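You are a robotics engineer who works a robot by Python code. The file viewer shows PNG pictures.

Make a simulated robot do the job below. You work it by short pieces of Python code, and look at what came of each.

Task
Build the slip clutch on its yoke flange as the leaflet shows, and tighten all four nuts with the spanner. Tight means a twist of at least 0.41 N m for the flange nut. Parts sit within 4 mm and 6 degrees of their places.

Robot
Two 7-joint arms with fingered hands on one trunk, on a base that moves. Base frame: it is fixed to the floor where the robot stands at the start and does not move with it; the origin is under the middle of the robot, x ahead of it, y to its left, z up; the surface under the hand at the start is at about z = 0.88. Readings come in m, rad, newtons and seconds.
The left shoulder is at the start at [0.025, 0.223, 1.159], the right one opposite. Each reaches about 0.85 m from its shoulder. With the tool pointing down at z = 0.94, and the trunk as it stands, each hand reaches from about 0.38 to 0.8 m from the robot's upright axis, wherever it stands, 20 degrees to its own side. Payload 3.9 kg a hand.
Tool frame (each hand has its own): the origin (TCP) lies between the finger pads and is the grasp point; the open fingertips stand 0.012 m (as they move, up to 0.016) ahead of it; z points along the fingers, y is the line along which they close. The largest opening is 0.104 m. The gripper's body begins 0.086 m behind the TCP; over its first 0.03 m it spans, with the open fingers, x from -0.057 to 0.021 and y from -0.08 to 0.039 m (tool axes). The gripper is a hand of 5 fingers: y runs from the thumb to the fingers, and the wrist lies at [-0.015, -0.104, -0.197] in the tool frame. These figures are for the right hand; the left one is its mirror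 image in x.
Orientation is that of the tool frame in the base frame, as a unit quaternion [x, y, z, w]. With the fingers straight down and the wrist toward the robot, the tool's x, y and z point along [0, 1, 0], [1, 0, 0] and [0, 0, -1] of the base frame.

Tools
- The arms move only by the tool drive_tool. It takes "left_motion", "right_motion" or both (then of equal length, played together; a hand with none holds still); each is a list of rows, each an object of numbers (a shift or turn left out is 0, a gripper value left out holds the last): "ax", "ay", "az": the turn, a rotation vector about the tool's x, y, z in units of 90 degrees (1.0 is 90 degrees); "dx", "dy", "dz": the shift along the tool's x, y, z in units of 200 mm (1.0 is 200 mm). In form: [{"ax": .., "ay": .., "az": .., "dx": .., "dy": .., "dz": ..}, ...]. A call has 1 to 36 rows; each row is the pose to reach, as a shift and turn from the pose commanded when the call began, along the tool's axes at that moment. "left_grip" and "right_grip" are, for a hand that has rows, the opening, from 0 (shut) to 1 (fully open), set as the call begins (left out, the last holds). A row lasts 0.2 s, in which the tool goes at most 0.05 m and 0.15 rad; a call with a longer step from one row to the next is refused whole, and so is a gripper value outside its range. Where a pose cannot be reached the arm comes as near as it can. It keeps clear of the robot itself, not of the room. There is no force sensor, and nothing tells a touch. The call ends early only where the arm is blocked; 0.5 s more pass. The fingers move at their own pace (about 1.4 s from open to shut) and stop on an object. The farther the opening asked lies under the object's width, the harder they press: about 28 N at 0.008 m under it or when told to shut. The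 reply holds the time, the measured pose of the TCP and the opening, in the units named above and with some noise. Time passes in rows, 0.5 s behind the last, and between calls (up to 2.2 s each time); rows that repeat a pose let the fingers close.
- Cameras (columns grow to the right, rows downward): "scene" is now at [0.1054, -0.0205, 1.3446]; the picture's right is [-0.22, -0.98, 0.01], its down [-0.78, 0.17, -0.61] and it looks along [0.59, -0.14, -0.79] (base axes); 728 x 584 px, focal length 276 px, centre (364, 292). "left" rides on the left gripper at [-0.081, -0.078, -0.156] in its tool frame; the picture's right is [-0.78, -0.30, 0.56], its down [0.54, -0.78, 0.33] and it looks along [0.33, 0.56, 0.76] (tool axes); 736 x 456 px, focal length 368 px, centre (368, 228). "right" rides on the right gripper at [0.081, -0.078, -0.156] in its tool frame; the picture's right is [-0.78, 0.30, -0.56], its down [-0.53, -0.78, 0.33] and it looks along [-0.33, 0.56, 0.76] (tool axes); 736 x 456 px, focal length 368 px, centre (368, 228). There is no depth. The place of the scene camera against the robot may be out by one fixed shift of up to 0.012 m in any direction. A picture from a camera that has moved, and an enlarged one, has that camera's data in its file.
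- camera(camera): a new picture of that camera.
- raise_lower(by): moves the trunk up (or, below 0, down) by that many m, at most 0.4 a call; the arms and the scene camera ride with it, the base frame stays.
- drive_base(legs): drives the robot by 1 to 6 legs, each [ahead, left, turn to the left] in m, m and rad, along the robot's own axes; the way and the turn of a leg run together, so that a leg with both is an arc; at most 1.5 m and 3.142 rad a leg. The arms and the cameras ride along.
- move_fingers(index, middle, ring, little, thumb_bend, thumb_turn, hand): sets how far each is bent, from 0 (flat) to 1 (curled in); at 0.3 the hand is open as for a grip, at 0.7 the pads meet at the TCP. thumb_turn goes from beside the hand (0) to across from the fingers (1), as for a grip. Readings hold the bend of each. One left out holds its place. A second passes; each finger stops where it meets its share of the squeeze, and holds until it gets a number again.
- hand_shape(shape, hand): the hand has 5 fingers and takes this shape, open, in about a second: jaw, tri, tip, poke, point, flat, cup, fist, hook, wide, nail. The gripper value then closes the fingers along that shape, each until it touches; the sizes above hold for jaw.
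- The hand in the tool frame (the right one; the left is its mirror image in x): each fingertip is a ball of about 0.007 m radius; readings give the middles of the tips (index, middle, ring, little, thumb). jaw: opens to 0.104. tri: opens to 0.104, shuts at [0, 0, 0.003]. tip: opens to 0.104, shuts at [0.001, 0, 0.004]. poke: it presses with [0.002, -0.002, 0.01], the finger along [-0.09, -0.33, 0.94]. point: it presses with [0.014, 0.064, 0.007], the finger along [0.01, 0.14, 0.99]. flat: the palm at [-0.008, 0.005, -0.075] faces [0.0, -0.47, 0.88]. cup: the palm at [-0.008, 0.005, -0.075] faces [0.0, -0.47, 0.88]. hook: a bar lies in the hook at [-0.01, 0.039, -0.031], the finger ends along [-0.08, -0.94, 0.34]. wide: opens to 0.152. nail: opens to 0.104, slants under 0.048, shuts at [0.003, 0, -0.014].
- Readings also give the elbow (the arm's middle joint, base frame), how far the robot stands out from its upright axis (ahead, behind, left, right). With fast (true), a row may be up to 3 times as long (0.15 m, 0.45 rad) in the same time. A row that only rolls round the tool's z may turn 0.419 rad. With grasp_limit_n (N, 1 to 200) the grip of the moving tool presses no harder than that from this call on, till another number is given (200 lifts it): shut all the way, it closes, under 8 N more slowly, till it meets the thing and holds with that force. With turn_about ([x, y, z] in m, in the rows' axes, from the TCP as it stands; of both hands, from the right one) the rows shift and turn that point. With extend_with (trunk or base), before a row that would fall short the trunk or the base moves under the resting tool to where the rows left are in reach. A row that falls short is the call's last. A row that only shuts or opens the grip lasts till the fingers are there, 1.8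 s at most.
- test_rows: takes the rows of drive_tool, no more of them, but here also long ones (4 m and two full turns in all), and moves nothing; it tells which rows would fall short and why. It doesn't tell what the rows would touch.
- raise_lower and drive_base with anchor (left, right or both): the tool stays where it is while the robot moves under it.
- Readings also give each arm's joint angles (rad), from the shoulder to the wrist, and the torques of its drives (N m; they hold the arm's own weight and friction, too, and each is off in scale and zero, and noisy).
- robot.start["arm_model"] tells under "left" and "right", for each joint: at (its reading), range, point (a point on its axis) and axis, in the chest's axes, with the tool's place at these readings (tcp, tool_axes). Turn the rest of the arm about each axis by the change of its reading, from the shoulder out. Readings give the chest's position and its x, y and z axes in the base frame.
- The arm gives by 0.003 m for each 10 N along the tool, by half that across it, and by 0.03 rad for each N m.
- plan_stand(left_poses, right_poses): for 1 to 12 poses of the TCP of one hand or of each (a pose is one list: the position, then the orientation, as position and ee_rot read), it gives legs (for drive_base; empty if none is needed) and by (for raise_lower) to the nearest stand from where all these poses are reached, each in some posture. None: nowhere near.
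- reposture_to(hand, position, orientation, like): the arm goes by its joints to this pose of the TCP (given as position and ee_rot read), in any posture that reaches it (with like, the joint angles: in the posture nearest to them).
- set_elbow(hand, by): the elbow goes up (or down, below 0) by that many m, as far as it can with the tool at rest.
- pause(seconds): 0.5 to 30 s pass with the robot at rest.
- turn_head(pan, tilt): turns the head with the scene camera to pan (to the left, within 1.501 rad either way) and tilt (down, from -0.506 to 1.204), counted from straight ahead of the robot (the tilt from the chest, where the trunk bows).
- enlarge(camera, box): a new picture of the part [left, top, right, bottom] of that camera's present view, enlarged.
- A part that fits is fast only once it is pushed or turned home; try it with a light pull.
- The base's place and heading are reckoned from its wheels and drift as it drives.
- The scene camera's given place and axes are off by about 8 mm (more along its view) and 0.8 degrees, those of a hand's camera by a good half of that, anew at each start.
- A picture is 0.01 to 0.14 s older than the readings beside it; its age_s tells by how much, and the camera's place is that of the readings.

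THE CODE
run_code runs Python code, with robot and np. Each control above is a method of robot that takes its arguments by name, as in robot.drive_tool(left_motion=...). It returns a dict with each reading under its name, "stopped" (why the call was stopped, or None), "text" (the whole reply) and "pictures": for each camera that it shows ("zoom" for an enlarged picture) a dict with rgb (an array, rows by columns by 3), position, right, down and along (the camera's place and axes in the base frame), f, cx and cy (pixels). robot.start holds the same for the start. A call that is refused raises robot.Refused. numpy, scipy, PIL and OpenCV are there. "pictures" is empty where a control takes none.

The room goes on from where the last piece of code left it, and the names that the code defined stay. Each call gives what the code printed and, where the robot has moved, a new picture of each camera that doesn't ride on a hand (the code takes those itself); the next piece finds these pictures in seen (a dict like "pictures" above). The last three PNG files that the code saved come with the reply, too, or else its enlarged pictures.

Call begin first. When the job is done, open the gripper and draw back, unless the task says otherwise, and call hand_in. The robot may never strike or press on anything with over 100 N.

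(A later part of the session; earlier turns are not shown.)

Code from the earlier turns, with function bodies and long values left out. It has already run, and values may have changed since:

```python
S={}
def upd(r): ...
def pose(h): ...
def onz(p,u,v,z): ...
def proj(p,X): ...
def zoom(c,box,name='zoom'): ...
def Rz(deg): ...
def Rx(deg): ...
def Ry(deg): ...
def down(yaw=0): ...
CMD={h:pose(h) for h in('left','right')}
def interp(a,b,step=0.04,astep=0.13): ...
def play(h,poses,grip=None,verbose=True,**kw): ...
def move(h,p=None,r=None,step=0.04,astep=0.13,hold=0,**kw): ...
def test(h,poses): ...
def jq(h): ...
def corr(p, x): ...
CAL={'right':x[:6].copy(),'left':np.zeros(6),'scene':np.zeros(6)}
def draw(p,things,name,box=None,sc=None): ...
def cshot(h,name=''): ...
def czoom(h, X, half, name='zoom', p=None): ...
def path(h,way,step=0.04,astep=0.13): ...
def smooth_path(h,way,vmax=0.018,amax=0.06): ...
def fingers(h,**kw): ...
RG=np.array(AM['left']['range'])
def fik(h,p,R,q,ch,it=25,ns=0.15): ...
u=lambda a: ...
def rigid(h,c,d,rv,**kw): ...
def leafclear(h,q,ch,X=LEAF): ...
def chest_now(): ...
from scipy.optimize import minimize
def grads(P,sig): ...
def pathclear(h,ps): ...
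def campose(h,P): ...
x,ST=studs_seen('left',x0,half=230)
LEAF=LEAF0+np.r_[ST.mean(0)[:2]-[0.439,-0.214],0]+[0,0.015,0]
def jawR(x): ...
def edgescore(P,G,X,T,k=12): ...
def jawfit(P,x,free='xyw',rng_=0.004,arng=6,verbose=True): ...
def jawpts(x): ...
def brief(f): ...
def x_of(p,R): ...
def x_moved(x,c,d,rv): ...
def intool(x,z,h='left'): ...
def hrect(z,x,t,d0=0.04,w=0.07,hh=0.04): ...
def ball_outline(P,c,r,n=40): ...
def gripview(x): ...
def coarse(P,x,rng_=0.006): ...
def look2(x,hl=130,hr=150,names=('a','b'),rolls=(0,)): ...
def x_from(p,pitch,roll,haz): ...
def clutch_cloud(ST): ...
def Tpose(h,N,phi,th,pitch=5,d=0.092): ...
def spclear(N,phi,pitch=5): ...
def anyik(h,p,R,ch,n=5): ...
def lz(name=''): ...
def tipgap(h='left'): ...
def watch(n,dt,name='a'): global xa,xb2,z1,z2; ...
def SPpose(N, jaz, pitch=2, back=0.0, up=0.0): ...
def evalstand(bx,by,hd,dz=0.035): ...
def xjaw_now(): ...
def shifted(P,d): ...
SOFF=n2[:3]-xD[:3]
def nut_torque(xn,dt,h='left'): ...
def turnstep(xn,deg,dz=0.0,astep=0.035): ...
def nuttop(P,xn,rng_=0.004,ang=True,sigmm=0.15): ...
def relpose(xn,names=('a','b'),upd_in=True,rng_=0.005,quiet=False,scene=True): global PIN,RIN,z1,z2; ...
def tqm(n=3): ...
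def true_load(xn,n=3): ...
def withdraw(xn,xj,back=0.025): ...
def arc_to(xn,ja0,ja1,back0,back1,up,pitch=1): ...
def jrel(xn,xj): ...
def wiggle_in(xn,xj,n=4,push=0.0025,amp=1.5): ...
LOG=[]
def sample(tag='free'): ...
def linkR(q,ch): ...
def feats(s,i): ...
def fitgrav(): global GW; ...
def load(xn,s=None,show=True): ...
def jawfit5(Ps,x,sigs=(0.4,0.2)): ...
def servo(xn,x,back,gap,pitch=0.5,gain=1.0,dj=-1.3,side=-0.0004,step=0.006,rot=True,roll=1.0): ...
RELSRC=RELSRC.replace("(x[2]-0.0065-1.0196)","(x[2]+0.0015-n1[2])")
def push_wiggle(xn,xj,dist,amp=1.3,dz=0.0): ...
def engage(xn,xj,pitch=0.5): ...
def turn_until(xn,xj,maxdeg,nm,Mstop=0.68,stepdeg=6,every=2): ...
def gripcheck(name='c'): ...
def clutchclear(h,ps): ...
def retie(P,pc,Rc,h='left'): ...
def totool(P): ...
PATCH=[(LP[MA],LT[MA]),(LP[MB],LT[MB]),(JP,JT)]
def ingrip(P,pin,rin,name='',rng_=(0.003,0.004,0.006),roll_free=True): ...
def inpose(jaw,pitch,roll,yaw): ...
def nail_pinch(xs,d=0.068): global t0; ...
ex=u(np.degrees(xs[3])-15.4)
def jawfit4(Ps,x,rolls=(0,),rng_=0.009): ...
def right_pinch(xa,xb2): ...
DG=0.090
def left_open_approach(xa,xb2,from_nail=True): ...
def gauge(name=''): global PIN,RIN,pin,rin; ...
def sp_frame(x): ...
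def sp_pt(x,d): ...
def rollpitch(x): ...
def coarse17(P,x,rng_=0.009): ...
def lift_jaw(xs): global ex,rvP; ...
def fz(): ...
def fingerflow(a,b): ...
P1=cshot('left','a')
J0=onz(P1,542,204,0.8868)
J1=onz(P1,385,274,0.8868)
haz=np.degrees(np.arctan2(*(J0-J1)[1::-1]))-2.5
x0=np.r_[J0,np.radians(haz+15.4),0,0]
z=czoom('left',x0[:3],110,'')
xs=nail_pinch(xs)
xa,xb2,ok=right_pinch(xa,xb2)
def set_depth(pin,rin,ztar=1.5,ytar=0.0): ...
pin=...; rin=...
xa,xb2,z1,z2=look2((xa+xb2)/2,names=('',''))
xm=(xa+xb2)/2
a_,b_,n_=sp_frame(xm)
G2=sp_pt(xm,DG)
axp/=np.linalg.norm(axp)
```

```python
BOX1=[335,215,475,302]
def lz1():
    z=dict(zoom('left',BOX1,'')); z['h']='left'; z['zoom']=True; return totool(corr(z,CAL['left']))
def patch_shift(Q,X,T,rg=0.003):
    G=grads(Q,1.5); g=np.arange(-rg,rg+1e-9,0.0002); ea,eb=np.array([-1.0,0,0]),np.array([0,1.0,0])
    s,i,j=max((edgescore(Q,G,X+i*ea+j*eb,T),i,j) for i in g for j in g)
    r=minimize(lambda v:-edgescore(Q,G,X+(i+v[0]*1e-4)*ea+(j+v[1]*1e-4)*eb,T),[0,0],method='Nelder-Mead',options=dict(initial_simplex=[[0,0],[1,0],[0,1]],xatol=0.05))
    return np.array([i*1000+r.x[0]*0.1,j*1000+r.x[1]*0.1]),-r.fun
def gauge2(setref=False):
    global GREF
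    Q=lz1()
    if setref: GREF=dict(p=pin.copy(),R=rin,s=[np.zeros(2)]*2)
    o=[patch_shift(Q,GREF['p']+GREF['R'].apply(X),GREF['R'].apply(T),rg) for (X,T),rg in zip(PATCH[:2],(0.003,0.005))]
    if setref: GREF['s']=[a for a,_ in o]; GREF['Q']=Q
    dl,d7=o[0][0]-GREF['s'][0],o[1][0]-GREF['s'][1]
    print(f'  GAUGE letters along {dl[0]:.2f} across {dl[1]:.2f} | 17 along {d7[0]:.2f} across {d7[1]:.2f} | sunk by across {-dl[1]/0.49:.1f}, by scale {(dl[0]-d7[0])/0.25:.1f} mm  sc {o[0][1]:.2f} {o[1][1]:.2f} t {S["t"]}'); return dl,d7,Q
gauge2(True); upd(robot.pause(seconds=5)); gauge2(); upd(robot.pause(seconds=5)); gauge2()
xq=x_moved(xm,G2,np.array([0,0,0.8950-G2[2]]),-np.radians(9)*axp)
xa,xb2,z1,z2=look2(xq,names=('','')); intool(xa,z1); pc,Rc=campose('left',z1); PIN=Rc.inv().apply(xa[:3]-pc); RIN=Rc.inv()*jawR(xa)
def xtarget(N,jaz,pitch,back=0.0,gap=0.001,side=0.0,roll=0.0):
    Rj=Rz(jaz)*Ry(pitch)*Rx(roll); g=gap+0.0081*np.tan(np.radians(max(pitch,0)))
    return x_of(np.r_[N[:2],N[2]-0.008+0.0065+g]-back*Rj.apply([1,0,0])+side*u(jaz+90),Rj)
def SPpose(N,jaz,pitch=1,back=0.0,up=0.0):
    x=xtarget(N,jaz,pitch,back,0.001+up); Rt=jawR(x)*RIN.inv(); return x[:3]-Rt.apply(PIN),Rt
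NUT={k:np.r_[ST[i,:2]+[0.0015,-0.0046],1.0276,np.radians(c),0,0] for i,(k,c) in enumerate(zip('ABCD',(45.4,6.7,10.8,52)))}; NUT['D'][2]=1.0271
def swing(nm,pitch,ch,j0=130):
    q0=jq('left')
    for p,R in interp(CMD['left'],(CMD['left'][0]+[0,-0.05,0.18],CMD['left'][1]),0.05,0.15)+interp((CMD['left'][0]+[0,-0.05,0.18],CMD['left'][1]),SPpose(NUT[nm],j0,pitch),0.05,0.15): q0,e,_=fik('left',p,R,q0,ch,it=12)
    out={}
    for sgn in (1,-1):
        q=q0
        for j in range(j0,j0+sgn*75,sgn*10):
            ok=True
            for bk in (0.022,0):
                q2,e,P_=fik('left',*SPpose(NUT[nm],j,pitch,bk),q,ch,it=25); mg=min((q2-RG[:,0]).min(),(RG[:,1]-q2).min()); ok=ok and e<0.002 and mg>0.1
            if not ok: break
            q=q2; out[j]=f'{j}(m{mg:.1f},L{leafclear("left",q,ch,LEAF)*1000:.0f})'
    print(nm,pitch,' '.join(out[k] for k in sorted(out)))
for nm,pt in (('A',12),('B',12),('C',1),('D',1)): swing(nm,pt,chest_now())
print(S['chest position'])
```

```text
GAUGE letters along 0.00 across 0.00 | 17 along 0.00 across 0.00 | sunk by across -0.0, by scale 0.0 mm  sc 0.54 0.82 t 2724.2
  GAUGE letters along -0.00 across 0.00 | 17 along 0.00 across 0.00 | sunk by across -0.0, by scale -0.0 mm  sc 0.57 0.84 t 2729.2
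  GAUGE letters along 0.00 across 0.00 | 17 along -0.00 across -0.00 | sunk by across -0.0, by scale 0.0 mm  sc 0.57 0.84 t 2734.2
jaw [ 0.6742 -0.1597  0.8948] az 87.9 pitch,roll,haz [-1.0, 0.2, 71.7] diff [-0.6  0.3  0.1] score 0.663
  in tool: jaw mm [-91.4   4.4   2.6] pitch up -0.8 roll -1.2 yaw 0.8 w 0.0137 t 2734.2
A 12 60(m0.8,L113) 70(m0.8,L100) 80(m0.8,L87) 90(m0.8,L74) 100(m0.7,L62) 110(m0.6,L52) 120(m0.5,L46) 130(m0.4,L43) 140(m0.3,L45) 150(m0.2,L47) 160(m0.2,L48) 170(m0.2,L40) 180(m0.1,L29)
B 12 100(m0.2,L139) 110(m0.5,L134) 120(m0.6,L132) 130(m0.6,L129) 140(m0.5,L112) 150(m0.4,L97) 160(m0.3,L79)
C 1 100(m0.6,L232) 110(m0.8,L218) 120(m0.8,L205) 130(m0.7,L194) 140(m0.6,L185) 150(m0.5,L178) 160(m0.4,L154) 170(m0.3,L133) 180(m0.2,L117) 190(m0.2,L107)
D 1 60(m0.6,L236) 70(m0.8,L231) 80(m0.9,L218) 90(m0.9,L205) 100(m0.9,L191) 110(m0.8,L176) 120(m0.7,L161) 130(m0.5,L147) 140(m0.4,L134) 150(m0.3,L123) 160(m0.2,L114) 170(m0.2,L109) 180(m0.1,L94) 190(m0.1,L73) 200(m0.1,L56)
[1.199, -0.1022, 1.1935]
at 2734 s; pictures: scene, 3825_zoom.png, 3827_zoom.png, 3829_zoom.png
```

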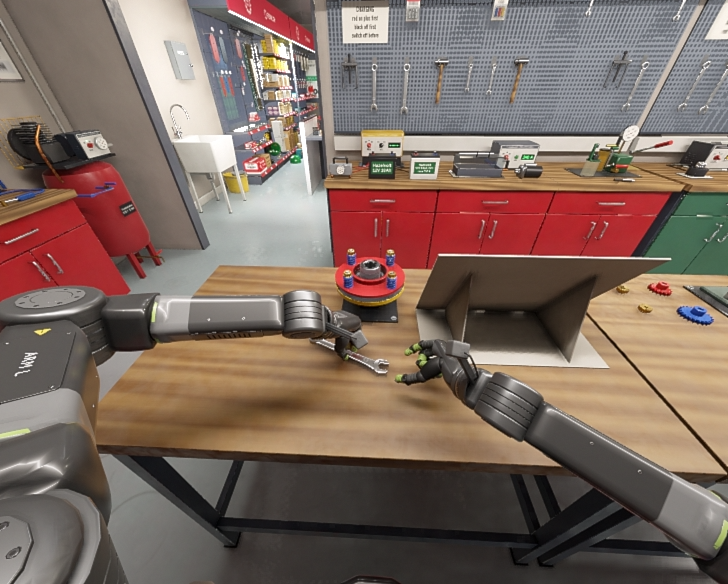

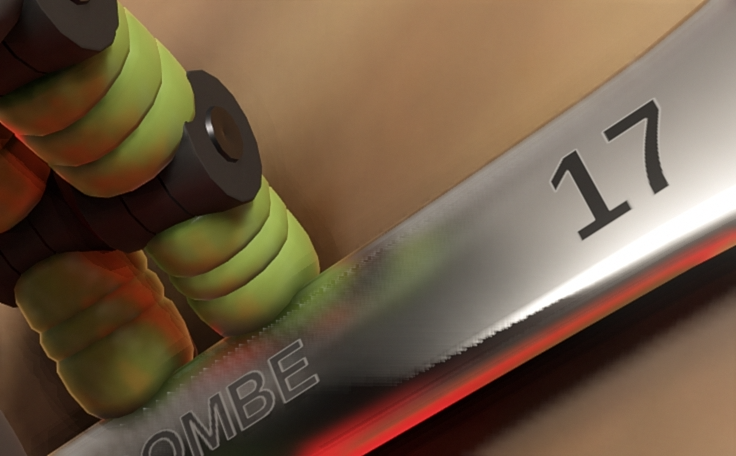

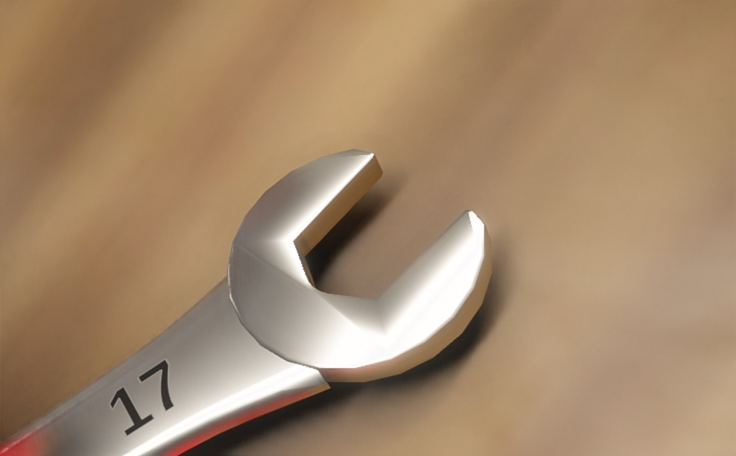

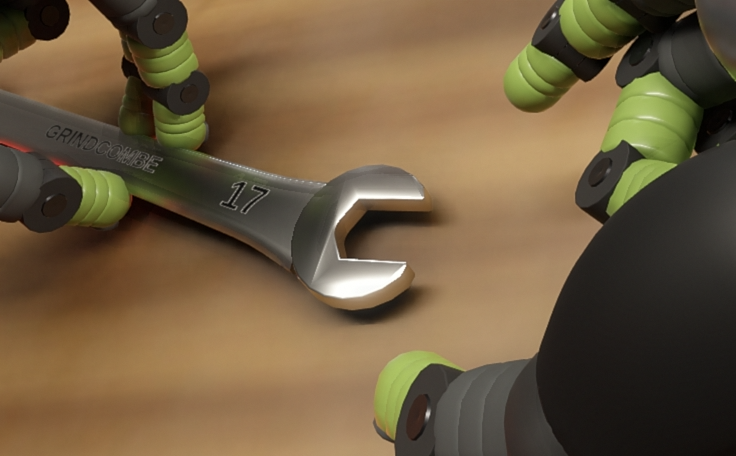

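```python
import inspect
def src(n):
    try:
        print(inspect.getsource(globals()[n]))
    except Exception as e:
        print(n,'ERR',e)
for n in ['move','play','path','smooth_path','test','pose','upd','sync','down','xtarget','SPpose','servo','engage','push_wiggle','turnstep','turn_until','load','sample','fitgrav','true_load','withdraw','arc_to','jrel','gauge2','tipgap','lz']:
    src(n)
```

```text
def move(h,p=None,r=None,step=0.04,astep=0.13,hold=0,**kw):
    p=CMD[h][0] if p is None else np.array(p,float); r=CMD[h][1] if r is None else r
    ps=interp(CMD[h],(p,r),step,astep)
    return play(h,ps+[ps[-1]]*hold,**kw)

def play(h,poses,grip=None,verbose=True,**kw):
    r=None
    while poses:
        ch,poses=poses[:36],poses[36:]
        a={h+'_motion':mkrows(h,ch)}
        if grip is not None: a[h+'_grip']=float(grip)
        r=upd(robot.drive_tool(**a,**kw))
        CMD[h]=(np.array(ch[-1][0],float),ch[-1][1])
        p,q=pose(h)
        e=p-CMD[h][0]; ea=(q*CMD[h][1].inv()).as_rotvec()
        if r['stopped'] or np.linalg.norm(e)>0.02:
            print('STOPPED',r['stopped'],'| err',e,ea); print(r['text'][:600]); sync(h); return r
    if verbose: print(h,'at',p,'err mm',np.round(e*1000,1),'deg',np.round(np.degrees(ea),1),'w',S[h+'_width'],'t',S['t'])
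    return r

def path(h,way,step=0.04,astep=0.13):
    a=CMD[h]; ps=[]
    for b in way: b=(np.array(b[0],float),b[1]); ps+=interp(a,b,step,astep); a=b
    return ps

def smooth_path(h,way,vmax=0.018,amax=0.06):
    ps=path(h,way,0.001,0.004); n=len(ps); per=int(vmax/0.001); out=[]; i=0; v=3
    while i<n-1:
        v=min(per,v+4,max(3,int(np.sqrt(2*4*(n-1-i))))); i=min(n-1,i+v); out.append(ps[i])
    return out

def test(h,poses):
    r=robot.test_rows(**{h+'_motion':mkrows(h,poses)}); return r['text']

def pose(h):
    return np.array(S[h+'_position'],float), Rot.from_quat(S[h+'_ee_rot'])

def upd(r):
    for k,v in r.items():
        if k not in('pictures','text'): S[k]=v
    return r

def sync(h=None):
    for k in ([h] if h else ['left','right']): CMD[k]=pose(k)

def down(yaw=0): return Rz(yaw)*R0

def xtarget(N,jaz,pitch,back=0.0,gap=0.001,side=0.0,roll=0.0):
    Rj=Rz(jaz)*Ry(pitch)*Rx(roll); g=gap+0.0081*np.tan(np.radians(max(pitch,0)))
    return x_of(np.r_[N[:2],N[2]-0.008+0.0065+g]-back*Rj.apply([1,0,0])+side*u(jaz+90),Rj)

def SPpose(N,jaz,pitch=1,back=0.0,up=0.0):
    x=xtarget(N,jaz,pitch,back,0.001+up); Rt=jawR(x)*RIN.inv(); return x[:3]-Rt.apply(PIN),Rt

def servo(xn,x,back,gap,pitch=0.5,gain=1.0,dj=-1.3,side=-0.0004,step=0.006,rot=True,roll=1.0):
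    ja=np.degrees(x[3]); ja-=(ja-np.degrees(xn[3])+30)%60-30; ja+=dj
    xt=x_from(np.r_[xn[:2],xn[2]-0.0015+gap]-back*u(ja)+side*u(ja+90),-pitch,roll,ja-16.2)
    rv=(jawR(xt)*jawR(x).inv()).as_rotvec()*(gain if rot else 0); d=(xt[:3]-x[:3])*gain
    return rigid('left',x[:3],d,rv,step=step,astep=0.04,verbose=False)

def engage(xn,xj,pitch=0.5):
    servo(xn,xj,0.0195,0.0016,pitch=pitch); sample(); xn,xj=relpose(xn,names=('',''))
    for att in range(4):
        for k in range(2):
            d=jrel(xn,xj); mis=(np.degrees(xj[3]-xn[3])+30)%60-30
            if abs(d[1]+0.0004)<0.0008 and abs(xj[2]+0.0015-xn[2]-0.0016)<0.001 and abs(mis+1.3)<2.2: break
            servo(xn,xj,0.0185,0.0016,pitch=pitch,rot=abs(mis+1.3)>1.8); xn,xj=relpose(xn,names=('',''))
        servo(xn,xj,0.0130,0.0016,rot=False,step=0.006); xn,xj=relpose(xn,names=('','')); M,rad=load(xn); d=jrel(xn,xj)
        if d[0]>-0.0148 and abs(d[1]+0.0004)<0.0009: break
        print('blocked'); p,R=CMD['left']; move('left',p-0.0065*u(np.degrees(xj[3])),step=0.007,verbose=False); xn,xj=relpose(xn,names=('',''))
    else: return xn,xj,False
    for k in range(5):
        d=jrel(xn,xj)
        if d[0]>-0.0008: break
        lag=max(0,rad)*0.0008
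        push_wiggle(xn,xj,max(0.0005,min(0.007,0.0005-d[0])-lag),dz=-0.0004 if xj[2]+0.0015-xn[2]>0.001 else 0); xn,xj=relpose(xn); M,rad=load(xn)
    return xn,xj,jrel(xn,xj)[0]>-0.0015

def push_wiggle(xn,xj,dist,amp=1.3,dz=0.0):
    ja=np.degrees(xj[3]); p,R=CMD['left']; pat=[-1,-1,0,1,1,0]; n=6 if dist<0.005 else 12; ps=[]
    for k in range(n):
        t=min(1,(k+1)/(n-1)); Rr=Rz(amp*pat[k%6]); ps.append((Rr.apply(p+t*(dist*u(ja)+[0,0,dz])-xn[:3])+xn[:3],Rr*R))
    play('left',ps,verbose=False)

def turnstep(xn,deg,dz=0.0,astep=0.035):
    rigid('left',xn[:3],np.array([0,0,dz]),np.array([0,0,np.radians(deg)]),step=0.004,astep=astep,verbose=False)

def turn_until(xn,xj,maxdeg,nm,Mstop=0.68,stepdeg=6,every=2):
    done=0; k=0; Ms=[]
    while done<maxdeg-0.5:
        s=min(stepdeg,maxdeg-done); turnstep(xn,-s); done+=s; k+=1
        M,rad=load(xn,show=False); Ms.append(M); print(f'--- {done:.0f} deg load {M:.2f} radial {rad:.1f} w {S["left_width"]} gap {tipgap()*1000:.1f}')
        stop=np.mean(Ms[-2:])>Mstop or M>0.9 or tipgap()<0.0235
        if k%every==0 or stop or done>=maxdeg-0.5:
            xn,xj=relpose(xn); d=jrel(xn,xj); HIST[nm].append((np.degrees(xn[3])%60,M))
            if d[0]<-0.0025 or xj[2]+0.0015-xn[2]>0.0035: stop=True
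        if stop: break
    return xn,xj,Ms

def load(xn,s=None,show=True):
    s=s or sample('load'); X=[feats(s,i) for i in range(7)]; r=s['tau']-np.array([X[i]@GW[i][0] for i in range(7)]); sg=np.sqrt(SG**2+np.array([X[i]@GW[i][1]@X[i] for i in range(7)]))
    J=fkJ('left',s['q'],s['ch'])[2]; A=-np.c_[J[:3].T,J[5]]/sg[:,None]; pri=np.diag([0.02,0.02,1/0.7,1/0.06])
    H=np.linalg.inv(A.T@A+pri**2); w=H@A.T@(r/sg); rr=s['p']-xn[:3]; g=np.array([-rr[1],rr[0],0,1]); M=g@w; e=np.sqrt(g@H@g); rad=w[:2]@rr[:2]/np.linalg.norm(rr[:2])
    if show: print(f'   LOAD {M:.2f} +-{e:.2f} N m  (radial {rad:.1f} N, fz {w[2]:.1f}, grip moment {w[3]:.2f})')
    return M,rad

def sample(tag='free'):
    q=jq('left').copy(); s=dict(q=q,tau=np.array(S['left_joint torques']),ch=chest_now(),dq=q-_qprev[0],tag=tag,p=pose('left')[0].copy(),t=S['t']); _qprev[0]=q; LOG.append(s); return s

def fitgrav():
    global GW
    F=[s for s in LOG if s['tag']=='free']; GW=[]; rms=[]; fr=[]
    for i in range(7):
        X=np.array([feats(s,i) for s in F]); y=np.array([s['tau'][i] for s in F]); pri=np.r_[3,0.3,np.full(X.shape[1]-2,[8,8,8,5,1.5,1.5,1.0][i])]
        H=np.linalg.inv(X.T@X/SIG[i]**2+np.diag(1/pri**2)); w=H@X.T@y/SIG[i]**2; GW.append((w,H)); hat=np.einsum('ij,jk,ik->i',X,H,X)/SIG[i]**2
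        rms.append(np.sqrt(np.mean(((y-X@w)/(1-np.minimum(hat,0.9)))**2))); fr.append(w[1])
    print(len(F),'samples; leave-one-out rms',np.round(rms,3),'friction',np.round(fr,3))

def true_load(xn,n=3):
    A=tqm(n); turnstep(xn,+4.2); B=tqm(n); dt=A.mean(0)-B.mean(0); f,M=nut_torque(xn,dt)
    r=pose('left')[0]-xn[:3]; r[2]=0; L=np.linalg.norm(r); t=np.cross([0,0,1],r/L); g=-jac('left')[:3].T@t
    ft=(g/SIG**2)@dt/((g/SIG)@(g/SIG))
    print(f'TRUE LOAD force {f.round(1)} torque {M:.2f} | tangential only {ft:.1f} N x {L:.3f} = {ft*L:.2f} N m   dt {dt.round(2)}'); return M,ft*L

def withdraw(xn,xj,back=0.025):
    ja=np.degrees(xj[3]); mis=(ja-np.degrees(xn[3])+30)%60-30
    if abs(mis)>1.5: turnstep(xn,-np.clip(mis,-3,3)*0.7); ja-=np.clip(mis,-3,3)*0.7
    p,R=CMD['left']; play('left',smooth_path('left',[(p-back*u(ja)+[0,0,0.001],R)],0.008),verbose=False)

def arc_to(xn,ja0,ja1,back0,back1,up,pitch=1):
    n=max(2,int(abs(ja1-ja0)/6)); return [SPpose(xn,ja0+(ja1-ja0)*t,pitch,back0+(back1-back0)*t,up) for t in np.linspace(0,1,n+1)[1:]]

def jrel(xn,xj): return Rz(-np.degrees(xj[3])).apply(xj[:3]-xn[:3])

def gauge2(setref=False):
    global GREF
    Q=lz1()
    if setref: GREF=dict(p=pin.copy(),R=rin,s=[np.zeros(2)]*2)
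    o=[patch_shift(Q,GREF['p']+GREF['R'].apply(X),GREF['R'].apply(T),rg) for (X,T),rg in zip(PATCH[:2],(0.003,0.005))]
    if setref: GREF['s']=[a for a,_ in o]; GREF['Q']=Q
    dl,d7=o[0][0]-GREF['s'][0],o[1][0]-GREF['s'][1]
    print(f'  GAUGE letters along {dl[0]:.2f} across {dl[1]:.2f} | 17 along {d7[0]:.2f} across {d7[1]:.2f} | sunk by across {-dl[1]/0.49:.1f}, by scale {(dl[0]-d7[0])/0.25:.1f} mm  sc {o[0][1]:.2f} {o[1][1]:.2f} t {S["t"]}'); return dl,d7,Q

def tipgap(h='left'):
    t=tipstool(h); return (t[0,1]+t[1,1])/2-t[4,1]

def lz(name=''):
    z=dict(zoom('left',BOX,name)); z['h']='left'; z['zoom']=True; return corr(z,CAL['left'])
at 2734 s; pictures: none, as the robot has not moved
```

```python
print(RELSRC)
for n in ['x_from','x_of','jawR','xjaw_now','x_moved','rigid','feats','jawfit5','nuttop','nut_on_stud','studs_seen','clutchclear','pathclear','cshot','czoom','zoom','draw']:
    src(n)
print(NUT,SOFF,PIN,RIN.as_euler('ZYX',degrees=True))
print(CMD)
```

```text
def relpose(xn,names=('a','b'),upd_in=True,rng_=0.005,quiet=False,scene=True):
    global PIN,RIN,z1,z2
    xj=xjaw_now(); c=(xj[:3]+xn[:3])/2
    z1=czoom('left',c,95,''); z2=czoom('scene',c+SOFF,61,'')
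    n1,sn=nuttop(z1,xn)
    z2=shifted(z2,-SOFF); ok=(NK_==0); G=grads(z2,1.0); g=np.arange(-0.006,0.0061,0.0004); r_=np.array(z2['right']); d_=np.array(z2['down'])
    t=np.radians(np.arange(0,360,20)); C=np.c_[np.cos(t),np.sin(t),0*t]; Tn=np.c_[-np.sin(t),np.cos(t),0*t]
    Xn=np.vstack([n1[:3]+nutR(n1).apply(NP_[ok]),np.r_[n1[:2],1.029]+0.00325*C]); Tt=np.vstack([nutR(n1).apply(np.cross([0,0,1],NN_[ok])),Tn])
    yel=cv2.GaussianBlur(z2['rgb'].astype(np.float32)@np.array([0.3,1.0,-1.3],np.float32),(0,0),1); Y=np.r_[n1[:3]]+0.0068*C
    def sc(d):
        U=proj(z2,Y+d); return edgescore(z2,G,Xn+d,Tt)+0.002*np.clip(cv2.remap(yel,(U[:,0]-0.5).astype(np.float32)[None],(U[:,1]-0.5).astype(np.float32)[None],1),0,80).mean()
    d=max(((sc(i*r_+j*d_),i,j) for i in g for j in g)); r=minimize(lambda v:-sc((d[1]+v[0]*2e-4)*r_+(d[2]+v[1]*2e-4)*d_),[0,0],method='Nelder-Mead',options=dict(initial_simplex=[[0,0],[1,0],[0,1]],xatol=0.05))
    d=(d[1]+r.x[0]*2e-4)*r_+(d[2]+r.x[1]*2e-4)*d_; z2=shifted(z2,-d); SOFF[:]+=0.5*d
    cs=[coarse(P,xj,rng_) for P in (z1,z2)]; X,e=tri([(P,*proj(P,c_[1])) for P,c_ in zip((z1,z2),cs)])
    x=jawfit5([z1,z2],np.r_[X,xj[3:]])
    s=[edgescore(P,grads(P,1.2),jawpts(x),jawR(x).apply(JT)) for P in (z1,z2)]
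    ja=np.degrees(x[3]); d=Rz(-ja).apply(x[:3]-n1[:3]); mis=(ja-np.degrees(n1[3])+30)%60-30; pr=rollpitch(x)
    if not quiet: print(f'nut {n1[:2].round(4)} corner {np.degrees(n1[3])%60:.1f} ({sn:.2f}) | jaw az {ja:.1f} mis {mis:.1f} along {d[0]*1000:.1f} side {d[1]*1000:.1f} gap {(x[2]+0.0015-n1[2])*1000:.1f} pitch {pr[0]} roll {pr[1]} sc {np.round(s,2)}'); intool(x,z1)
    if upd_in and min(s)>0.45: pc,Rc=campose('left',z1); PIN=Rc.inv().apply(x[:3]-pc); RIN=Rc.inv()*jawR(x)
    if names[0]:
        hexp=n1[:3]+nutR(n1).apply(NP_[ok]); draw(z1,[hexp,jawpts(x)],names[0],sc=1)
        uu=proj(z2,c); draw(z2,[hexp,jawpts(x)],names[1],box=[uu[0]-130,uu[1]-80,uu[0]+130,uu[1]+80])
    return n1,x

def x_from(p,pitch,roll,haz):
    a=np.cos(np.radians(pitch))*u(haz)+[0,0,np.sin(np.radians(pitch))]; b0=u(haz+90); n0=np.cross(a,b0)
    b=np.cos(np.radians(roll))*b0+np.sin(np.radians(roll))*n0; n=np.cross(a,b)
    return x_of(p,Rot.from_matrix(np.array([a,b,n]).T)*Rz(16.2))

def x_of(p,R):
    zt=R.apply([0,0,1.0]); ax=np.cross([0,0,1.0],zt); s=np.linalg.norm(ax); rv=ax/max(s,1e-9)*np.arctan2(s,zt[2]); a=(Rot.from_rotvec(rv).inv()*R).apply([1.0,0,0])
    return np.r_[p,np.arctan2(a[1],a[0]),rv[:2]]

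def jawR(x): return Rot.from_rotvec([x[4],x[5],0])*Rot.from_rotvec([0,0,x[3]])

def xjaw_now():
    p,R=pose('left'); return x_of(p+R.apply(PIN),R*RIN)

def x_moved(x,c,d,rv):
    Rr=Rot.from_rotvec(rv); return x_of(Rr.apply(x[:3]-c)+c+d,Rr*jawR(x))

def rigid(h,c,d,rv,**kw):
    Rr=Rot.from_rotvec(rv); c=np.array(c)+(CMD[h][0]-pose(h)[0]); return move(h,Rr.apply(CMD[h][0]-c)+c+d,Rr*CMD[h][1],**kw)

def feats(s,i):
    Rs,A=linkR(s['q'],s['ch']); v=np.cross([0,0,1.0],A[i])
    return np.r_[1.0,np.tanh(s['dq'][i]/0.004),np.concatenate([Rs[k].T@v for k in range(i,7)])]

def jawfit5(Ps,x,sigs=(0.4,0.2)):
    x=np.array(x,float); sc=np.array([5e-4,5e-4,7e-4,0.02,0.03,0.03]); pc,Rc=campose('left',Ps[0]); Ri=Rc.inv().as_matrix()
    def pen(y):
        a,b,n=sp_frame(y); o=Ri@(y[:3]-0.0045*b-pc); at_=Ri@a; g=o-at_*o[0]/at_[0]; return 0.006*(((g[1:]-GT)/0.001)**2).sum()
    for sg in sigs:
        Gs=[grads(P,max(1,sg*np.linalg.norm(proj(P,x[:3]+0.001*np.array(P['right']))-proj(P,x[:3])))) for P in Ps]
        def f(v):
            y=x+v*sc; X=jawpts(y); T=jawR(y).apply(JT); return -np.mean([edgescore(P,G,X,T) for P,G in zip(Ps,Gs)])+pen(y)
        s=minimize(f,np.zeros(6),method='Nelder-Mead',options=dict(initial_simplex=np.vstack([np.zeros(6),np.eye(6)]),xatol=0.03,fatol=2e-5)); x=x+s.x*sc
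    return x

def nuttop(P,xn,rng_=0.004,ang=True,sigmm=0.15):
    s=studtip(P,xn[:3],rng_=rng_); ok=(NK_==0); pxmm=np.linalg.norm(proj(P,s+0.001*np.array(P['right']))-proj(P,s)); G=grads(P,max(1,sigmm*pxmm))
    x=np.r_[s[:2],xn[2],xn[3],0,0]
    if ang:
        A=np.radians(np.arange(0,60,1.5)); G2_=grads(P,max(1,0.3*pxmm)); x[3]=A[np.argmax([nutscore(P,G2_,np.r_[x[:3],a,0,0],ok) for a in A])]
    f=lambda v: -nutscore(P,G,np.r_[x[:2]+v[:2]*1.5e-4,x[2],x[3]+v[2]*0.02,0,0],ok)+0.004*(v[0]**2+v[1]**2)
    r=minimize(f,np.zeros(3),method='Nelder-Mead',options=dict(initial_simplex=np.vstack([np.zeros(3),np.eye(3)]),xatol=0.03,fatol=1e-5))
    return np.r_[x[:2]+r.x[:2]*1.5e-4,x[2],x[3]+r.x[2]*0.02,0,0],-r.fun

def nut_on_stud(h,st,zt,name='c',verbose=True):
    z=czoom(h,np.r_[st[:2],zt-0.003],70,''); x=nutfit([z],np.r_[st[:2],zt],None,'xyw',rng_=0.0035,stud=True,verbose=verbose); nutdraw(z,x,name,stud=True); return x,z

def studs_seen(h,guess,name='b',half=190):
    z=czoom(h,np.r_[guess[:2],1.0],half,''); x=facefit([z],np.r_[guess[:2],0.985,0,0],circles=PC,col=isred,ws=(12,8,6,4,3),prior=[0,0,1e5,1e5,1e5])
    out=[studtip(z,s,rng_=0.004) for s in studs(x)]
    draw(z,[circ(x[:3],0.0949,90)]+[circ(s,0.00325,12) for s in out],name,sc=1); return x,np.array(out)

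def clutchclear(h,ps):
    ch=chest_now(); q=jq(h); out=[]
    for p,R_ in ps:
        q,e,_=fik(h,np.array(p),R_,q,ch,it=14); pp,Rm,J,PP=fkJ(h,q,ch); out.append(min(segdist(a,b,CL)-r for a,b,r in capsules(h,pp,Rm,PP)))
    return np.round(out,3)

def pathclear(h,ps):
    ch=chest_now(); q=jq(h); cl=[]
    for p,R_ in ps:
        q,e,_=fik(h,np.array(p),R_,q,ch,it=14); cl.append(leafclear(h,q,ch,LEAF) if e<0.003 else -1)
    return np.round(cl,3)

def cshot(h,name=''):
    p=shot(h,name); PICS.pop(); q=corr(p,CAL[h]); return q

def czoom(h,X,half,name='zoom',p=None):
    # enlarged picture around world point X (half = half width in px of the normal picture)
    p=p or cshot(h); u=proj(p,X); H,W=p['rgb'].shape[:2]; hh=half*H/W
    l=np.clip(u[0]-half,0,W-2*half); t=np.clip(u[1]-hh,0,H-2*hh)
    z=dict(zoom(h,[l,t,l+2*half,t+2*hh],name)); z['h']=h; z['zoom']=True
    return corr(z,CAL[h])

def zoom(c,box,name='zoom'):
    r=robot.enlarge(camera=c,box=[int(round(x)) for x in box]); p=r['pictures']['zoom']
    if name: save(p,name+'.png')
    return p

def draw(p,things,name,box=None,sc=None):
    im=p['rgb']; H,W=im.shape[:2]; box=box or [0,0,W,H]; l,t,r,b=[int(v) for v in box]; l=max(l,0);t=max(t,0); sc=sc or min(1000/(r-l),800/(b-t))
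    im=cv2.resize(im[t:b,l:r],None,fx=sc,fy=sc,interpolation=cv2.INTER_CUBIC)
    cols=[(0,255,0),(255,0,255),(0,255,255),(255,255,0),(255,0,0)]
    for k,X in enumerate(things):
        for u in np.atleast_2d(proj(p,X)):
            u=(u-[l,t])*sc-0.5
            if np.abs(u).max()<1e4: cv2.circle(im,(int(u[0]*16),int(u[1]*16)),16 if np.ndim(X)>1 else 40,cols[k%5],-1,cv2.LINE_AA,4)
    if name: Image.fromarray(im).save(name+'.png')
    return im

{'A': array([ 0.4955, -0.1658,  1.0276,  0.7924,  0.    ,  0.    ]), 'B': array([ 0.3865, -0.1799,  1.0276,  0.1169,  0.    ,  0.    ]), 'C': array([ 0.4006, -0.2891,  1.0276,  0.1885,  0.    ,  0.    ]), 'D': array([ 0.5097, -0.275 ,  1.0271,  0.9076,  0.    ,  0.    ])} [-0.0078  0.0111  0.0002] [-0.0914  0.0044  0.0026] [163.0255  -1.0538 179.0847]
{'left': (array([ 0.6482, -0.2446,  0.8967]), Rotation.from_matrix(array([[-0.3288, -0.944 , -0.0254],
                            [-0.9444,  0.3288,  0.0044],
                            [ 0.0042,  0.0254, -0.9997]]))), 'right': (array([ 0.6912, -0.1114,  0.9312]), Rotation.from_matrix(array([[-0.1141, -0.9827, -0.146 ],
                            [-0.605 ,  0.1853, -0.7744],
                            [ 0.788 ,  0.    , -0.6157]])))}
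at 2734 s; pictures: none, as the robot has not moved
```

```python
from PIL import Image
a=robot.camera(camera='scene'); Image.fromarray(a['pictures']['scene']['rgb']).resize((1092,876)).save('s.png')
a=robot.camera(camera='left'); Image.fromarray(a['pictures']['left']['rgb']).save('l.png')
gauge2(); print(tipgap(), pose('left')[0],pose('right')[0])
```

```text
GAUGE letters along -0.00 across 0.00 | 17 along -0.00 across -0.00 | sunk by across -0.0, by scale -0.0 mm  sc 0.57 0.84 t 2734.2
0.027149999999999952 [ 0.648  -0.2453  0.8959] [ 0.6911 -0.1127  0.9313]
at 2734 s; pictures: s.png, l.png
```

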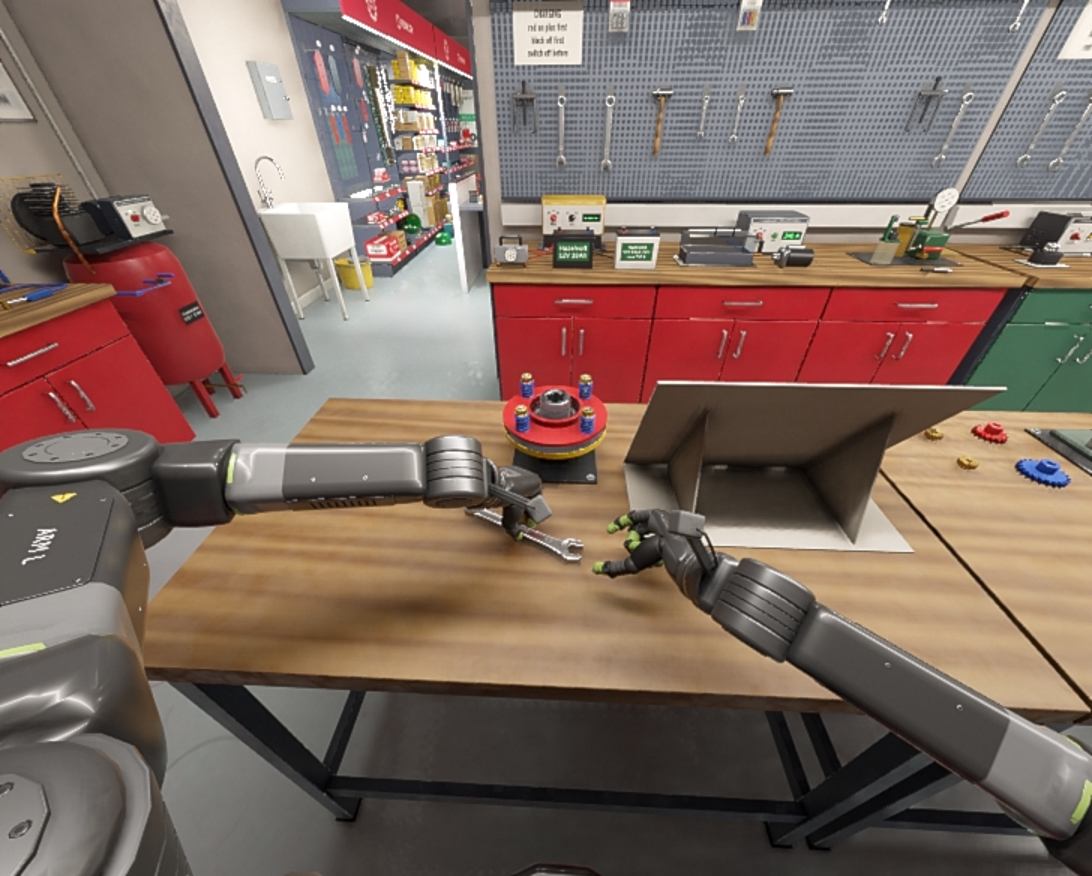

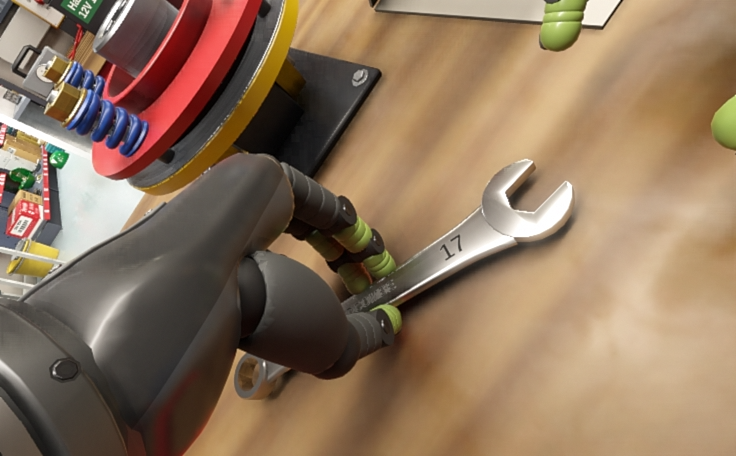

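```python
p,R=CMD['right']
way=[(p+[0.035,0.02,0.03],R),(np.array([0.78,-0.03,1.04]),R),(np.array([0.85,0.2,1.18]),down(175)*Ry(15)),(np.array([0.876,0.306,1.22]),down(164))]
ps=path('right',way)
print(len(ps)); print(pathclear('right',ps)); print(test('right',ps[:36]))
```

```text
15
[0.13  0.138 0.142 0.147 0.151 0.152 0.158 0.166 0.178 0.192 0.208 0.225
 0.24  0.256 0.272]
every row is in reach
right fingertips at the last pose, as now bent (base frame): [[0.843, 0.315, 1.215], [0.883, 0.312, 1.266], [0.89, 0.328, 1.274], [0.894, 0.338, 1.281], [0.912, 0.295, 1.216]]
at 2734 s; pictures: scene
```

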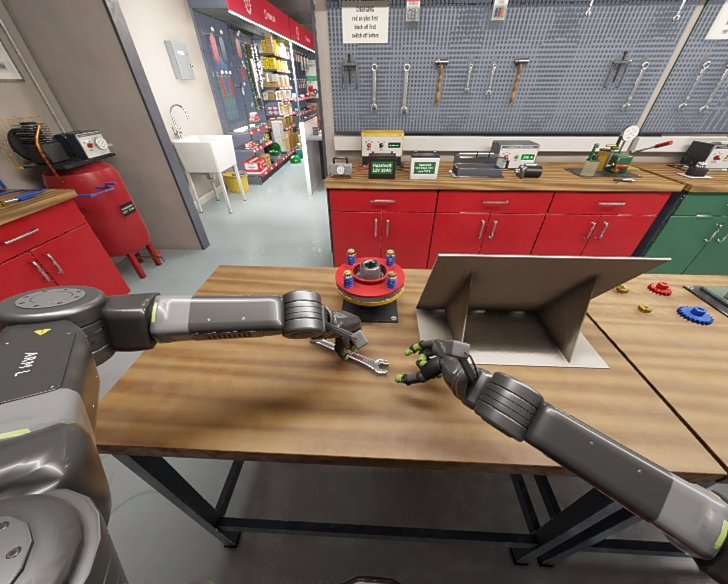

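```python
play('right',ps); gauge2(); print(tipgap())
pp,RR=pose('left')
for nm,j0,pt in [('A',105.4,12),('A',165.4,12),('B',126.7,12),('B',156,12),('C',130.8,1),('C',190.8,12),('C',160,1)]:
    p,R=SPpose(NUT[nm],j0,pt); print(nm,j0,p.round(3),'clutch',clutchclear('left',[(p,R)]),'leaf',pathclear('left',[(p,R)]))
```

```text
right at [0.8778 0.3089 1.2206] err mm [1.8 2.9 0.6] deg [-0.2  0.  -0. ] w 0.0574 t 2737.7
  GAUGE letters along 0.01 across -0.02 | 17 along 0.02 across -0.02 | sunk by across 0.0, by scale -0.0 mm  sc 0.56 0.83 t 2737.7
0.027150000000000007
A 105.4 [ 0.497 -0.255  1.049] clutch [0.016] leaf [0.057]
A 165.4 [ 0.574 -0.209  1.049] clutch [0.047] leaf [0.046]
B 126.7 [ 0.42  -0.263  1.049] clutch [0.011] leaf [0.133]
B 156 [ 0.456 -0.236  1.049] clutch [0.016] leaf [0.087]
C 130.8 [ 0.442 -0.371  1.03 ] clutch [0.054] leaf [0.193]
C 190.8 [ 0.49  -0.295  1.049] clutch [0.027] leaf [-1]
C 160 [ 0.476 -0.34   1.03 ] clutch [0.016] leaf [0.154]
at 2738 s; pictures: scene, 3837_zoom.png
```

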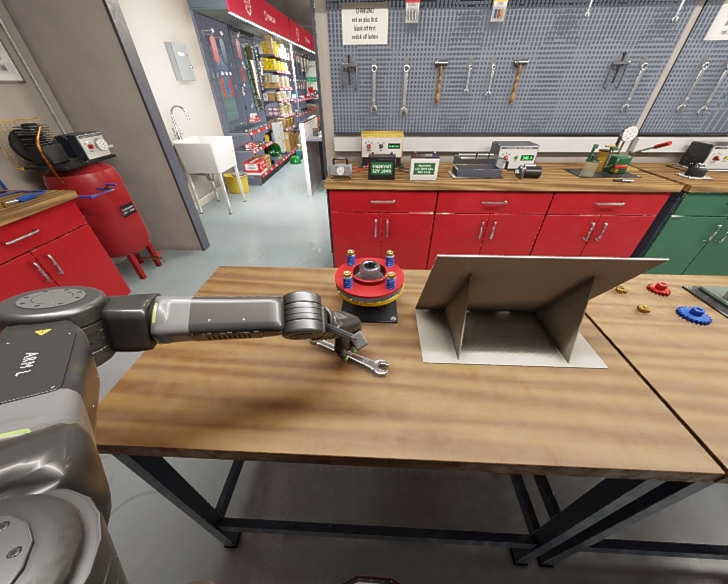

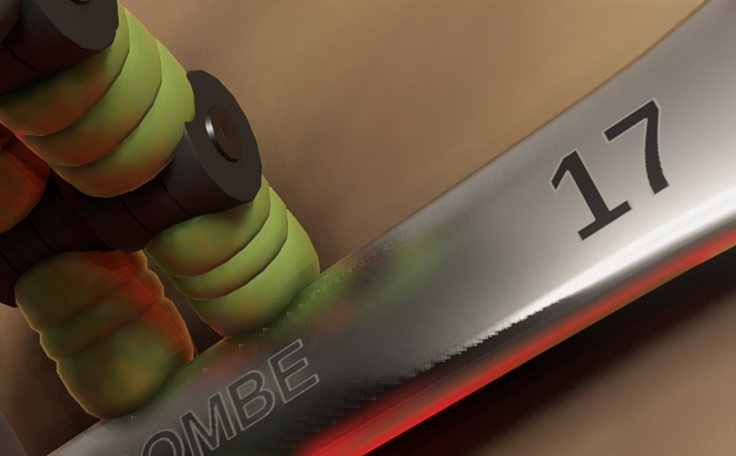

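```python
p,R=CMD['left']
play('left',smooth_path('left',[(p+[0.005,0,0.03],R)],0.01)); gauge2(); print(tipgap())
pC,RC=SPpose(NUT['C'],130.8,1,0.02,0.03)
way=[(np.array([0.68,-0.27,0.99]),R),(np.array([0.655,-0.38,1.07]),Rz(-10)*R),(np.array([0.55,-0.42,1.075]),Rz(15)*RC),(pC,RC)]
ps=smooth_path('left',way,0.018); print(len(ps)); print(clutchclear('left',ps).min(),pathclear('left',ps).min())
J=np.array([p+R_.apply(PIN) for p,R_ in ps]); print(np.c_[J,np.linalg.norm(J[:,:2]-[0.448,-0.2275],axis=1)][::2].round(3))
print(test('left',ps[:36]))
```

```text
left at [ 0.6541 -0.245   0.9254] err mm [ 0.9 -0.4 -1.3] deg [-0.1 -0.1  0.1] w 0.0137 t 2739.4
  GAUGE letters along 0.01 across -0.01 | 17 along 0.03 across -0.05 | sunk by across 0.0, by scale -0.1 mm  sc 0.55 0.84 t 2739.4
0.027150000000000007
37
0.055 0.162
[[ 0.682 -0.16   0.931  0.244]
 [ 0.691 -0.168  0.953  0.25 ]
 [ 0.704 -0.181  0.984  0.261]
 [ 0.704 -0.209  1.006  0.256]
 [ 0.701 -0.239  1.026  0.253]
 [ 0.698 -0.269  1.047  0.254]
 [ 0.695 -0.298  1.067  0.257]
 [ 0.67  -0.298  1.068  0.233]
 [ 0.645 -0.3    1.068  0.209]
 [ 0.619 -0.303  1.069  0.187]
 [ 0.593 -0.309  1.07   0.166]
 [ 0.567 -0.316  1.07   0.148]
 [ 0.542 -0.325  1.071  0.136]
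 [ 0.518 -0.336  1.071  0.129]
 [ 0.494 -0.349  1.072  0.13 ]
 [ 0.468 -0.338  1.068  0.113]
 [ 0.442 -0.322  1.063  0.094]
 [ 0.42  -0.308  1.059  0.085]
 [ 0.414 -0.304  1.058  0.084]]
every row is in reach
left fingertips at the last pose, as now bent (base frame): [[0.442, -0.384, 1.057], [0.449, -0.399, 1.057], [0.471, -0.408, 1.125], [0.479, -0.416, 1.128], [0.47, -0.38, 1.057]]
at 2739 s; pictures: scene, 3840_zoom.png
```

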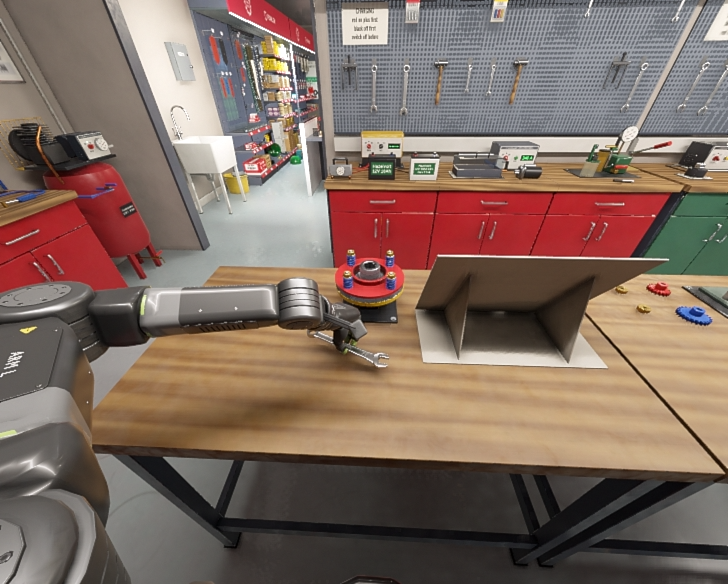

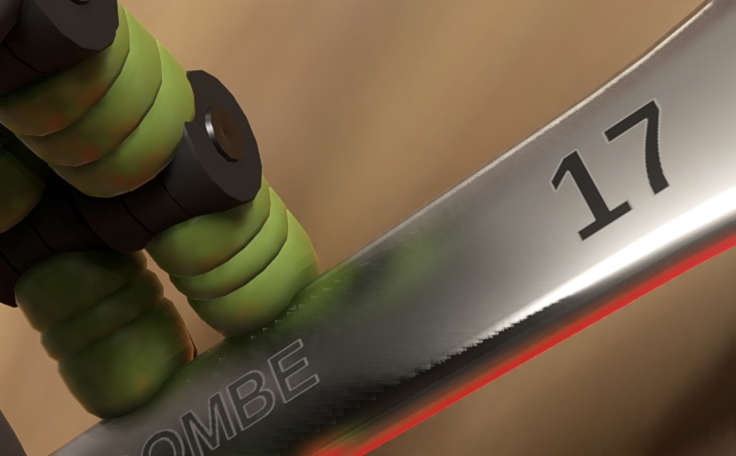

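```python
play('left',ps[:19]); gauge2(); play('left',ps[19:]); gauge2(); print(tipgap()); sample()
P=cshot('left',''); Image.fromarray(draw(P,[np.array([NUT[k][:3] for k in 'ABCD']),jawpts(xjaw_now())],'',sc=1.4)).save('l.png')
```

```text
left at [ 0.6176 -0.3955  1.0711] err mm [ 1.1 -0.8 -0.7] deg [-0.1  0.1 -0.2] w 0.0137 t 2744.1
  GAUGE letters along 0.07 across -0.06 | 17 along 0.12 across -0.31 | sunk by across 0.1, by scale -0.2 mm  sc 0.55 0.83 t 2744.1
left at [ 0.4549 -0.3871  1.0597] err mm [ 0.3 -1.1 -0.8] deg [-0.3 -0.2  0.4] w 0.0137 t 2748.6
  GAUGE letters along 0.21 across -0.13 | 17 along 0.28 across -0.59 | sunk by across 0.3, by scale -0.3 mm  sc 0.54 0.81 t 2748.6
0.02715
at 2749 s; pictures: scene, l.png
```

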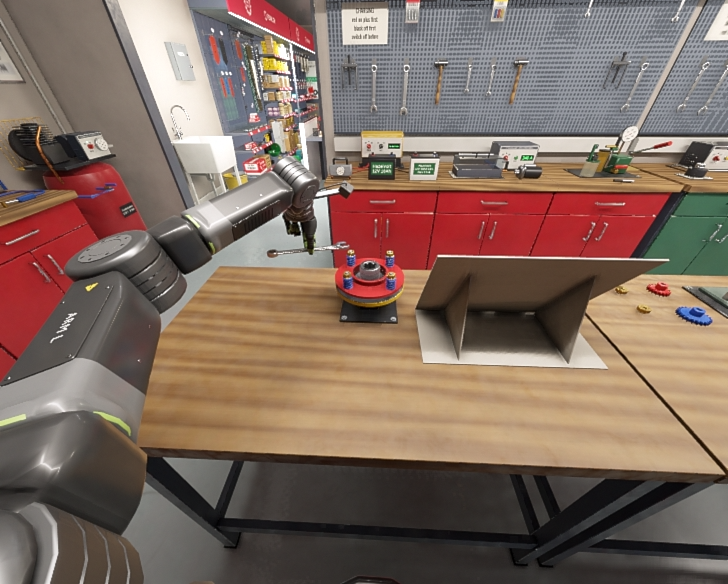

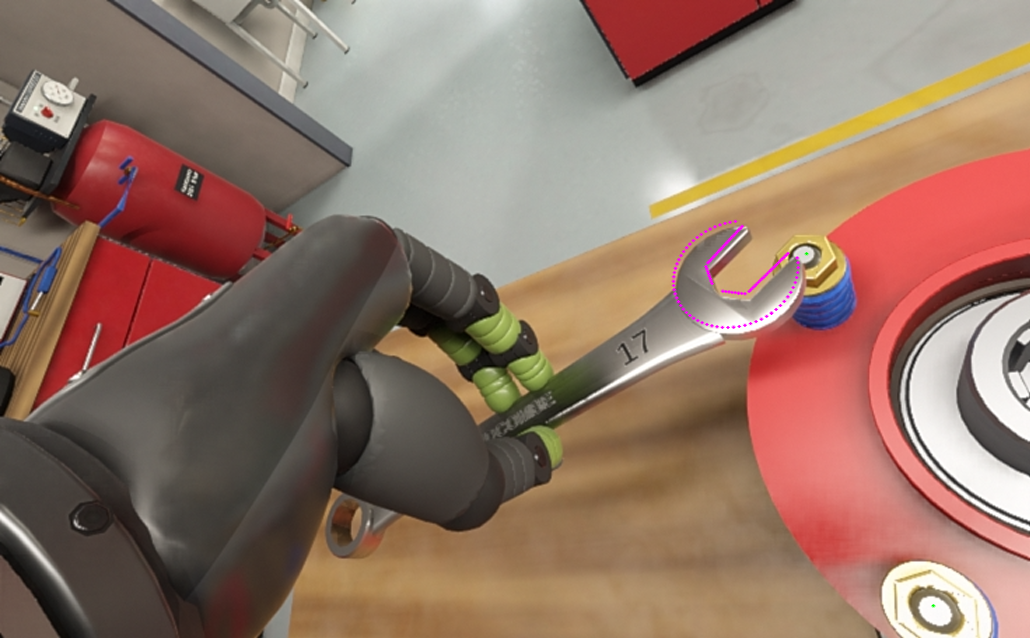

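```python
xn=NUT['C'].copy()
def free_sweep(xn,azs,pitch=1,back=0.0,up=0.03):
    for a in azs:
        p,R=SPpose(xn,a,pitch,back,up); move('left',p,R,step=0.008,astep=0.06,verbose=False); s=sample()
        if S['stopped']: print('stopped'); break
n0=len(LOG)
free_sweep(xn,[140,150,160,152,144,136,128,120,112,104,98,110,122,131],up=0.022,back=0.004)
print([round(load(xn,s,show=False)[0],2) for s in LOG[n0:]])
fitgrav(); print([round(load(xn,s,show=False)[0],2) for s in LOG[n0:]])
gauge2(); print(tipgap())
```

```text
[np.float64(-0.07), np.float64(-0.12), np.float64(-0.12), np.float64(-0.12), np.float64(-0.07), np.float64(-0.1), np.float64(-0.11), np.float64(0.0), np.float64(-0.07), np.float64(-0.05), np.float64(-0.08), np.float64(-0.03), np.float64(-0.06), np.float64(-0.06)]
41 samples; leave-one-out rms [0.426 0.392 0.151 0.201 0.061 0.072 0.033] friction [ 0.162 -0.125  0.053 -0.089 -0.038  0.031 -0.023]
[np.float64(0.01), np.float64(-0.03), np.float64(0.0), np.float64(-0.03), np.float64(0.04), np.float64(-0.04), np.float64(-0.06), np.float64(0.09), np.float64(0.01), np.float64(-0.0), np.float64(-0.03), np.float64(0.04), np.float64(0.01), np.float64(0.01)]
  GAUGE letters along 0.36 across -0.19 | 17 along 0.48 across -0.77 | sunk by across 0.4, by scale -0.5 mm  sc 0.54 0.80 t 2763.1
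0.027149999999999994
at 2763 s; pictures: scene, 3863_zoom.png
```

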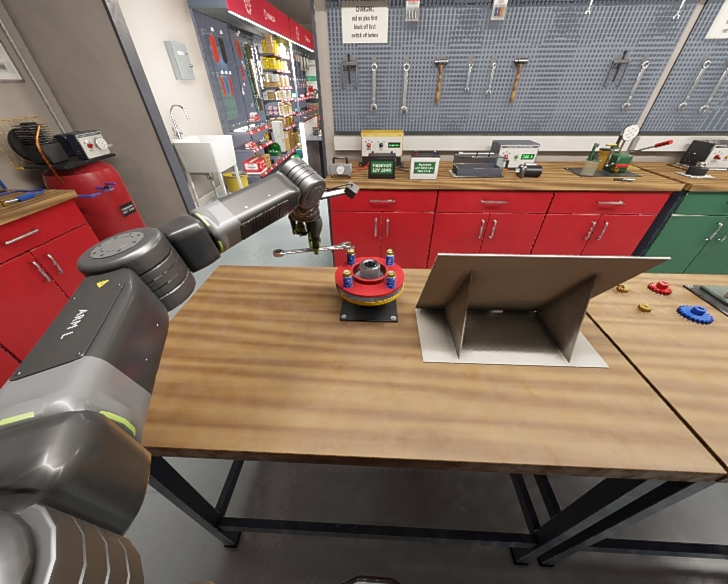

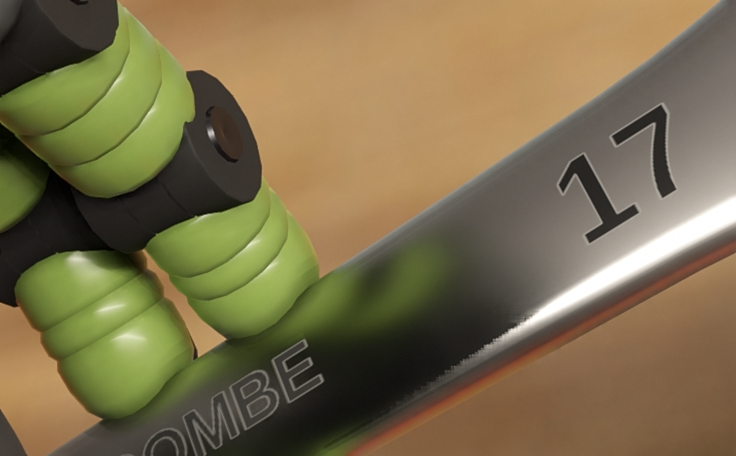

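```python
p,R=SPpose(xn,130,1,0.026,0.022); move('left',p,R,step=0.008,verbose=False)
p,R=SPpose(xn,130,1,0.026,0.008); move('left',p,R,step=0.007,verbose=False); sample()
xn,xj=relpose(xn); print(SOFF)
```

```text
nut [ 0.3991 -0.29  ] corner 10.9 (0.73) | jaw az 130.2 mis -0.7 along -28.4 side -1.6 gap 8.1 pitch -3.3 roll -0.0 sc [0.5  0.63]
  in tool: jaw mm [-91.8   4.2   5. ] pitch up -3.0 roll -1.0 yaw 1.1 w 0.0136 t 2765.2
[-0.0078  0.0108  0.0003]
at 2765 s; pictures: scene, a.png, b.png
```

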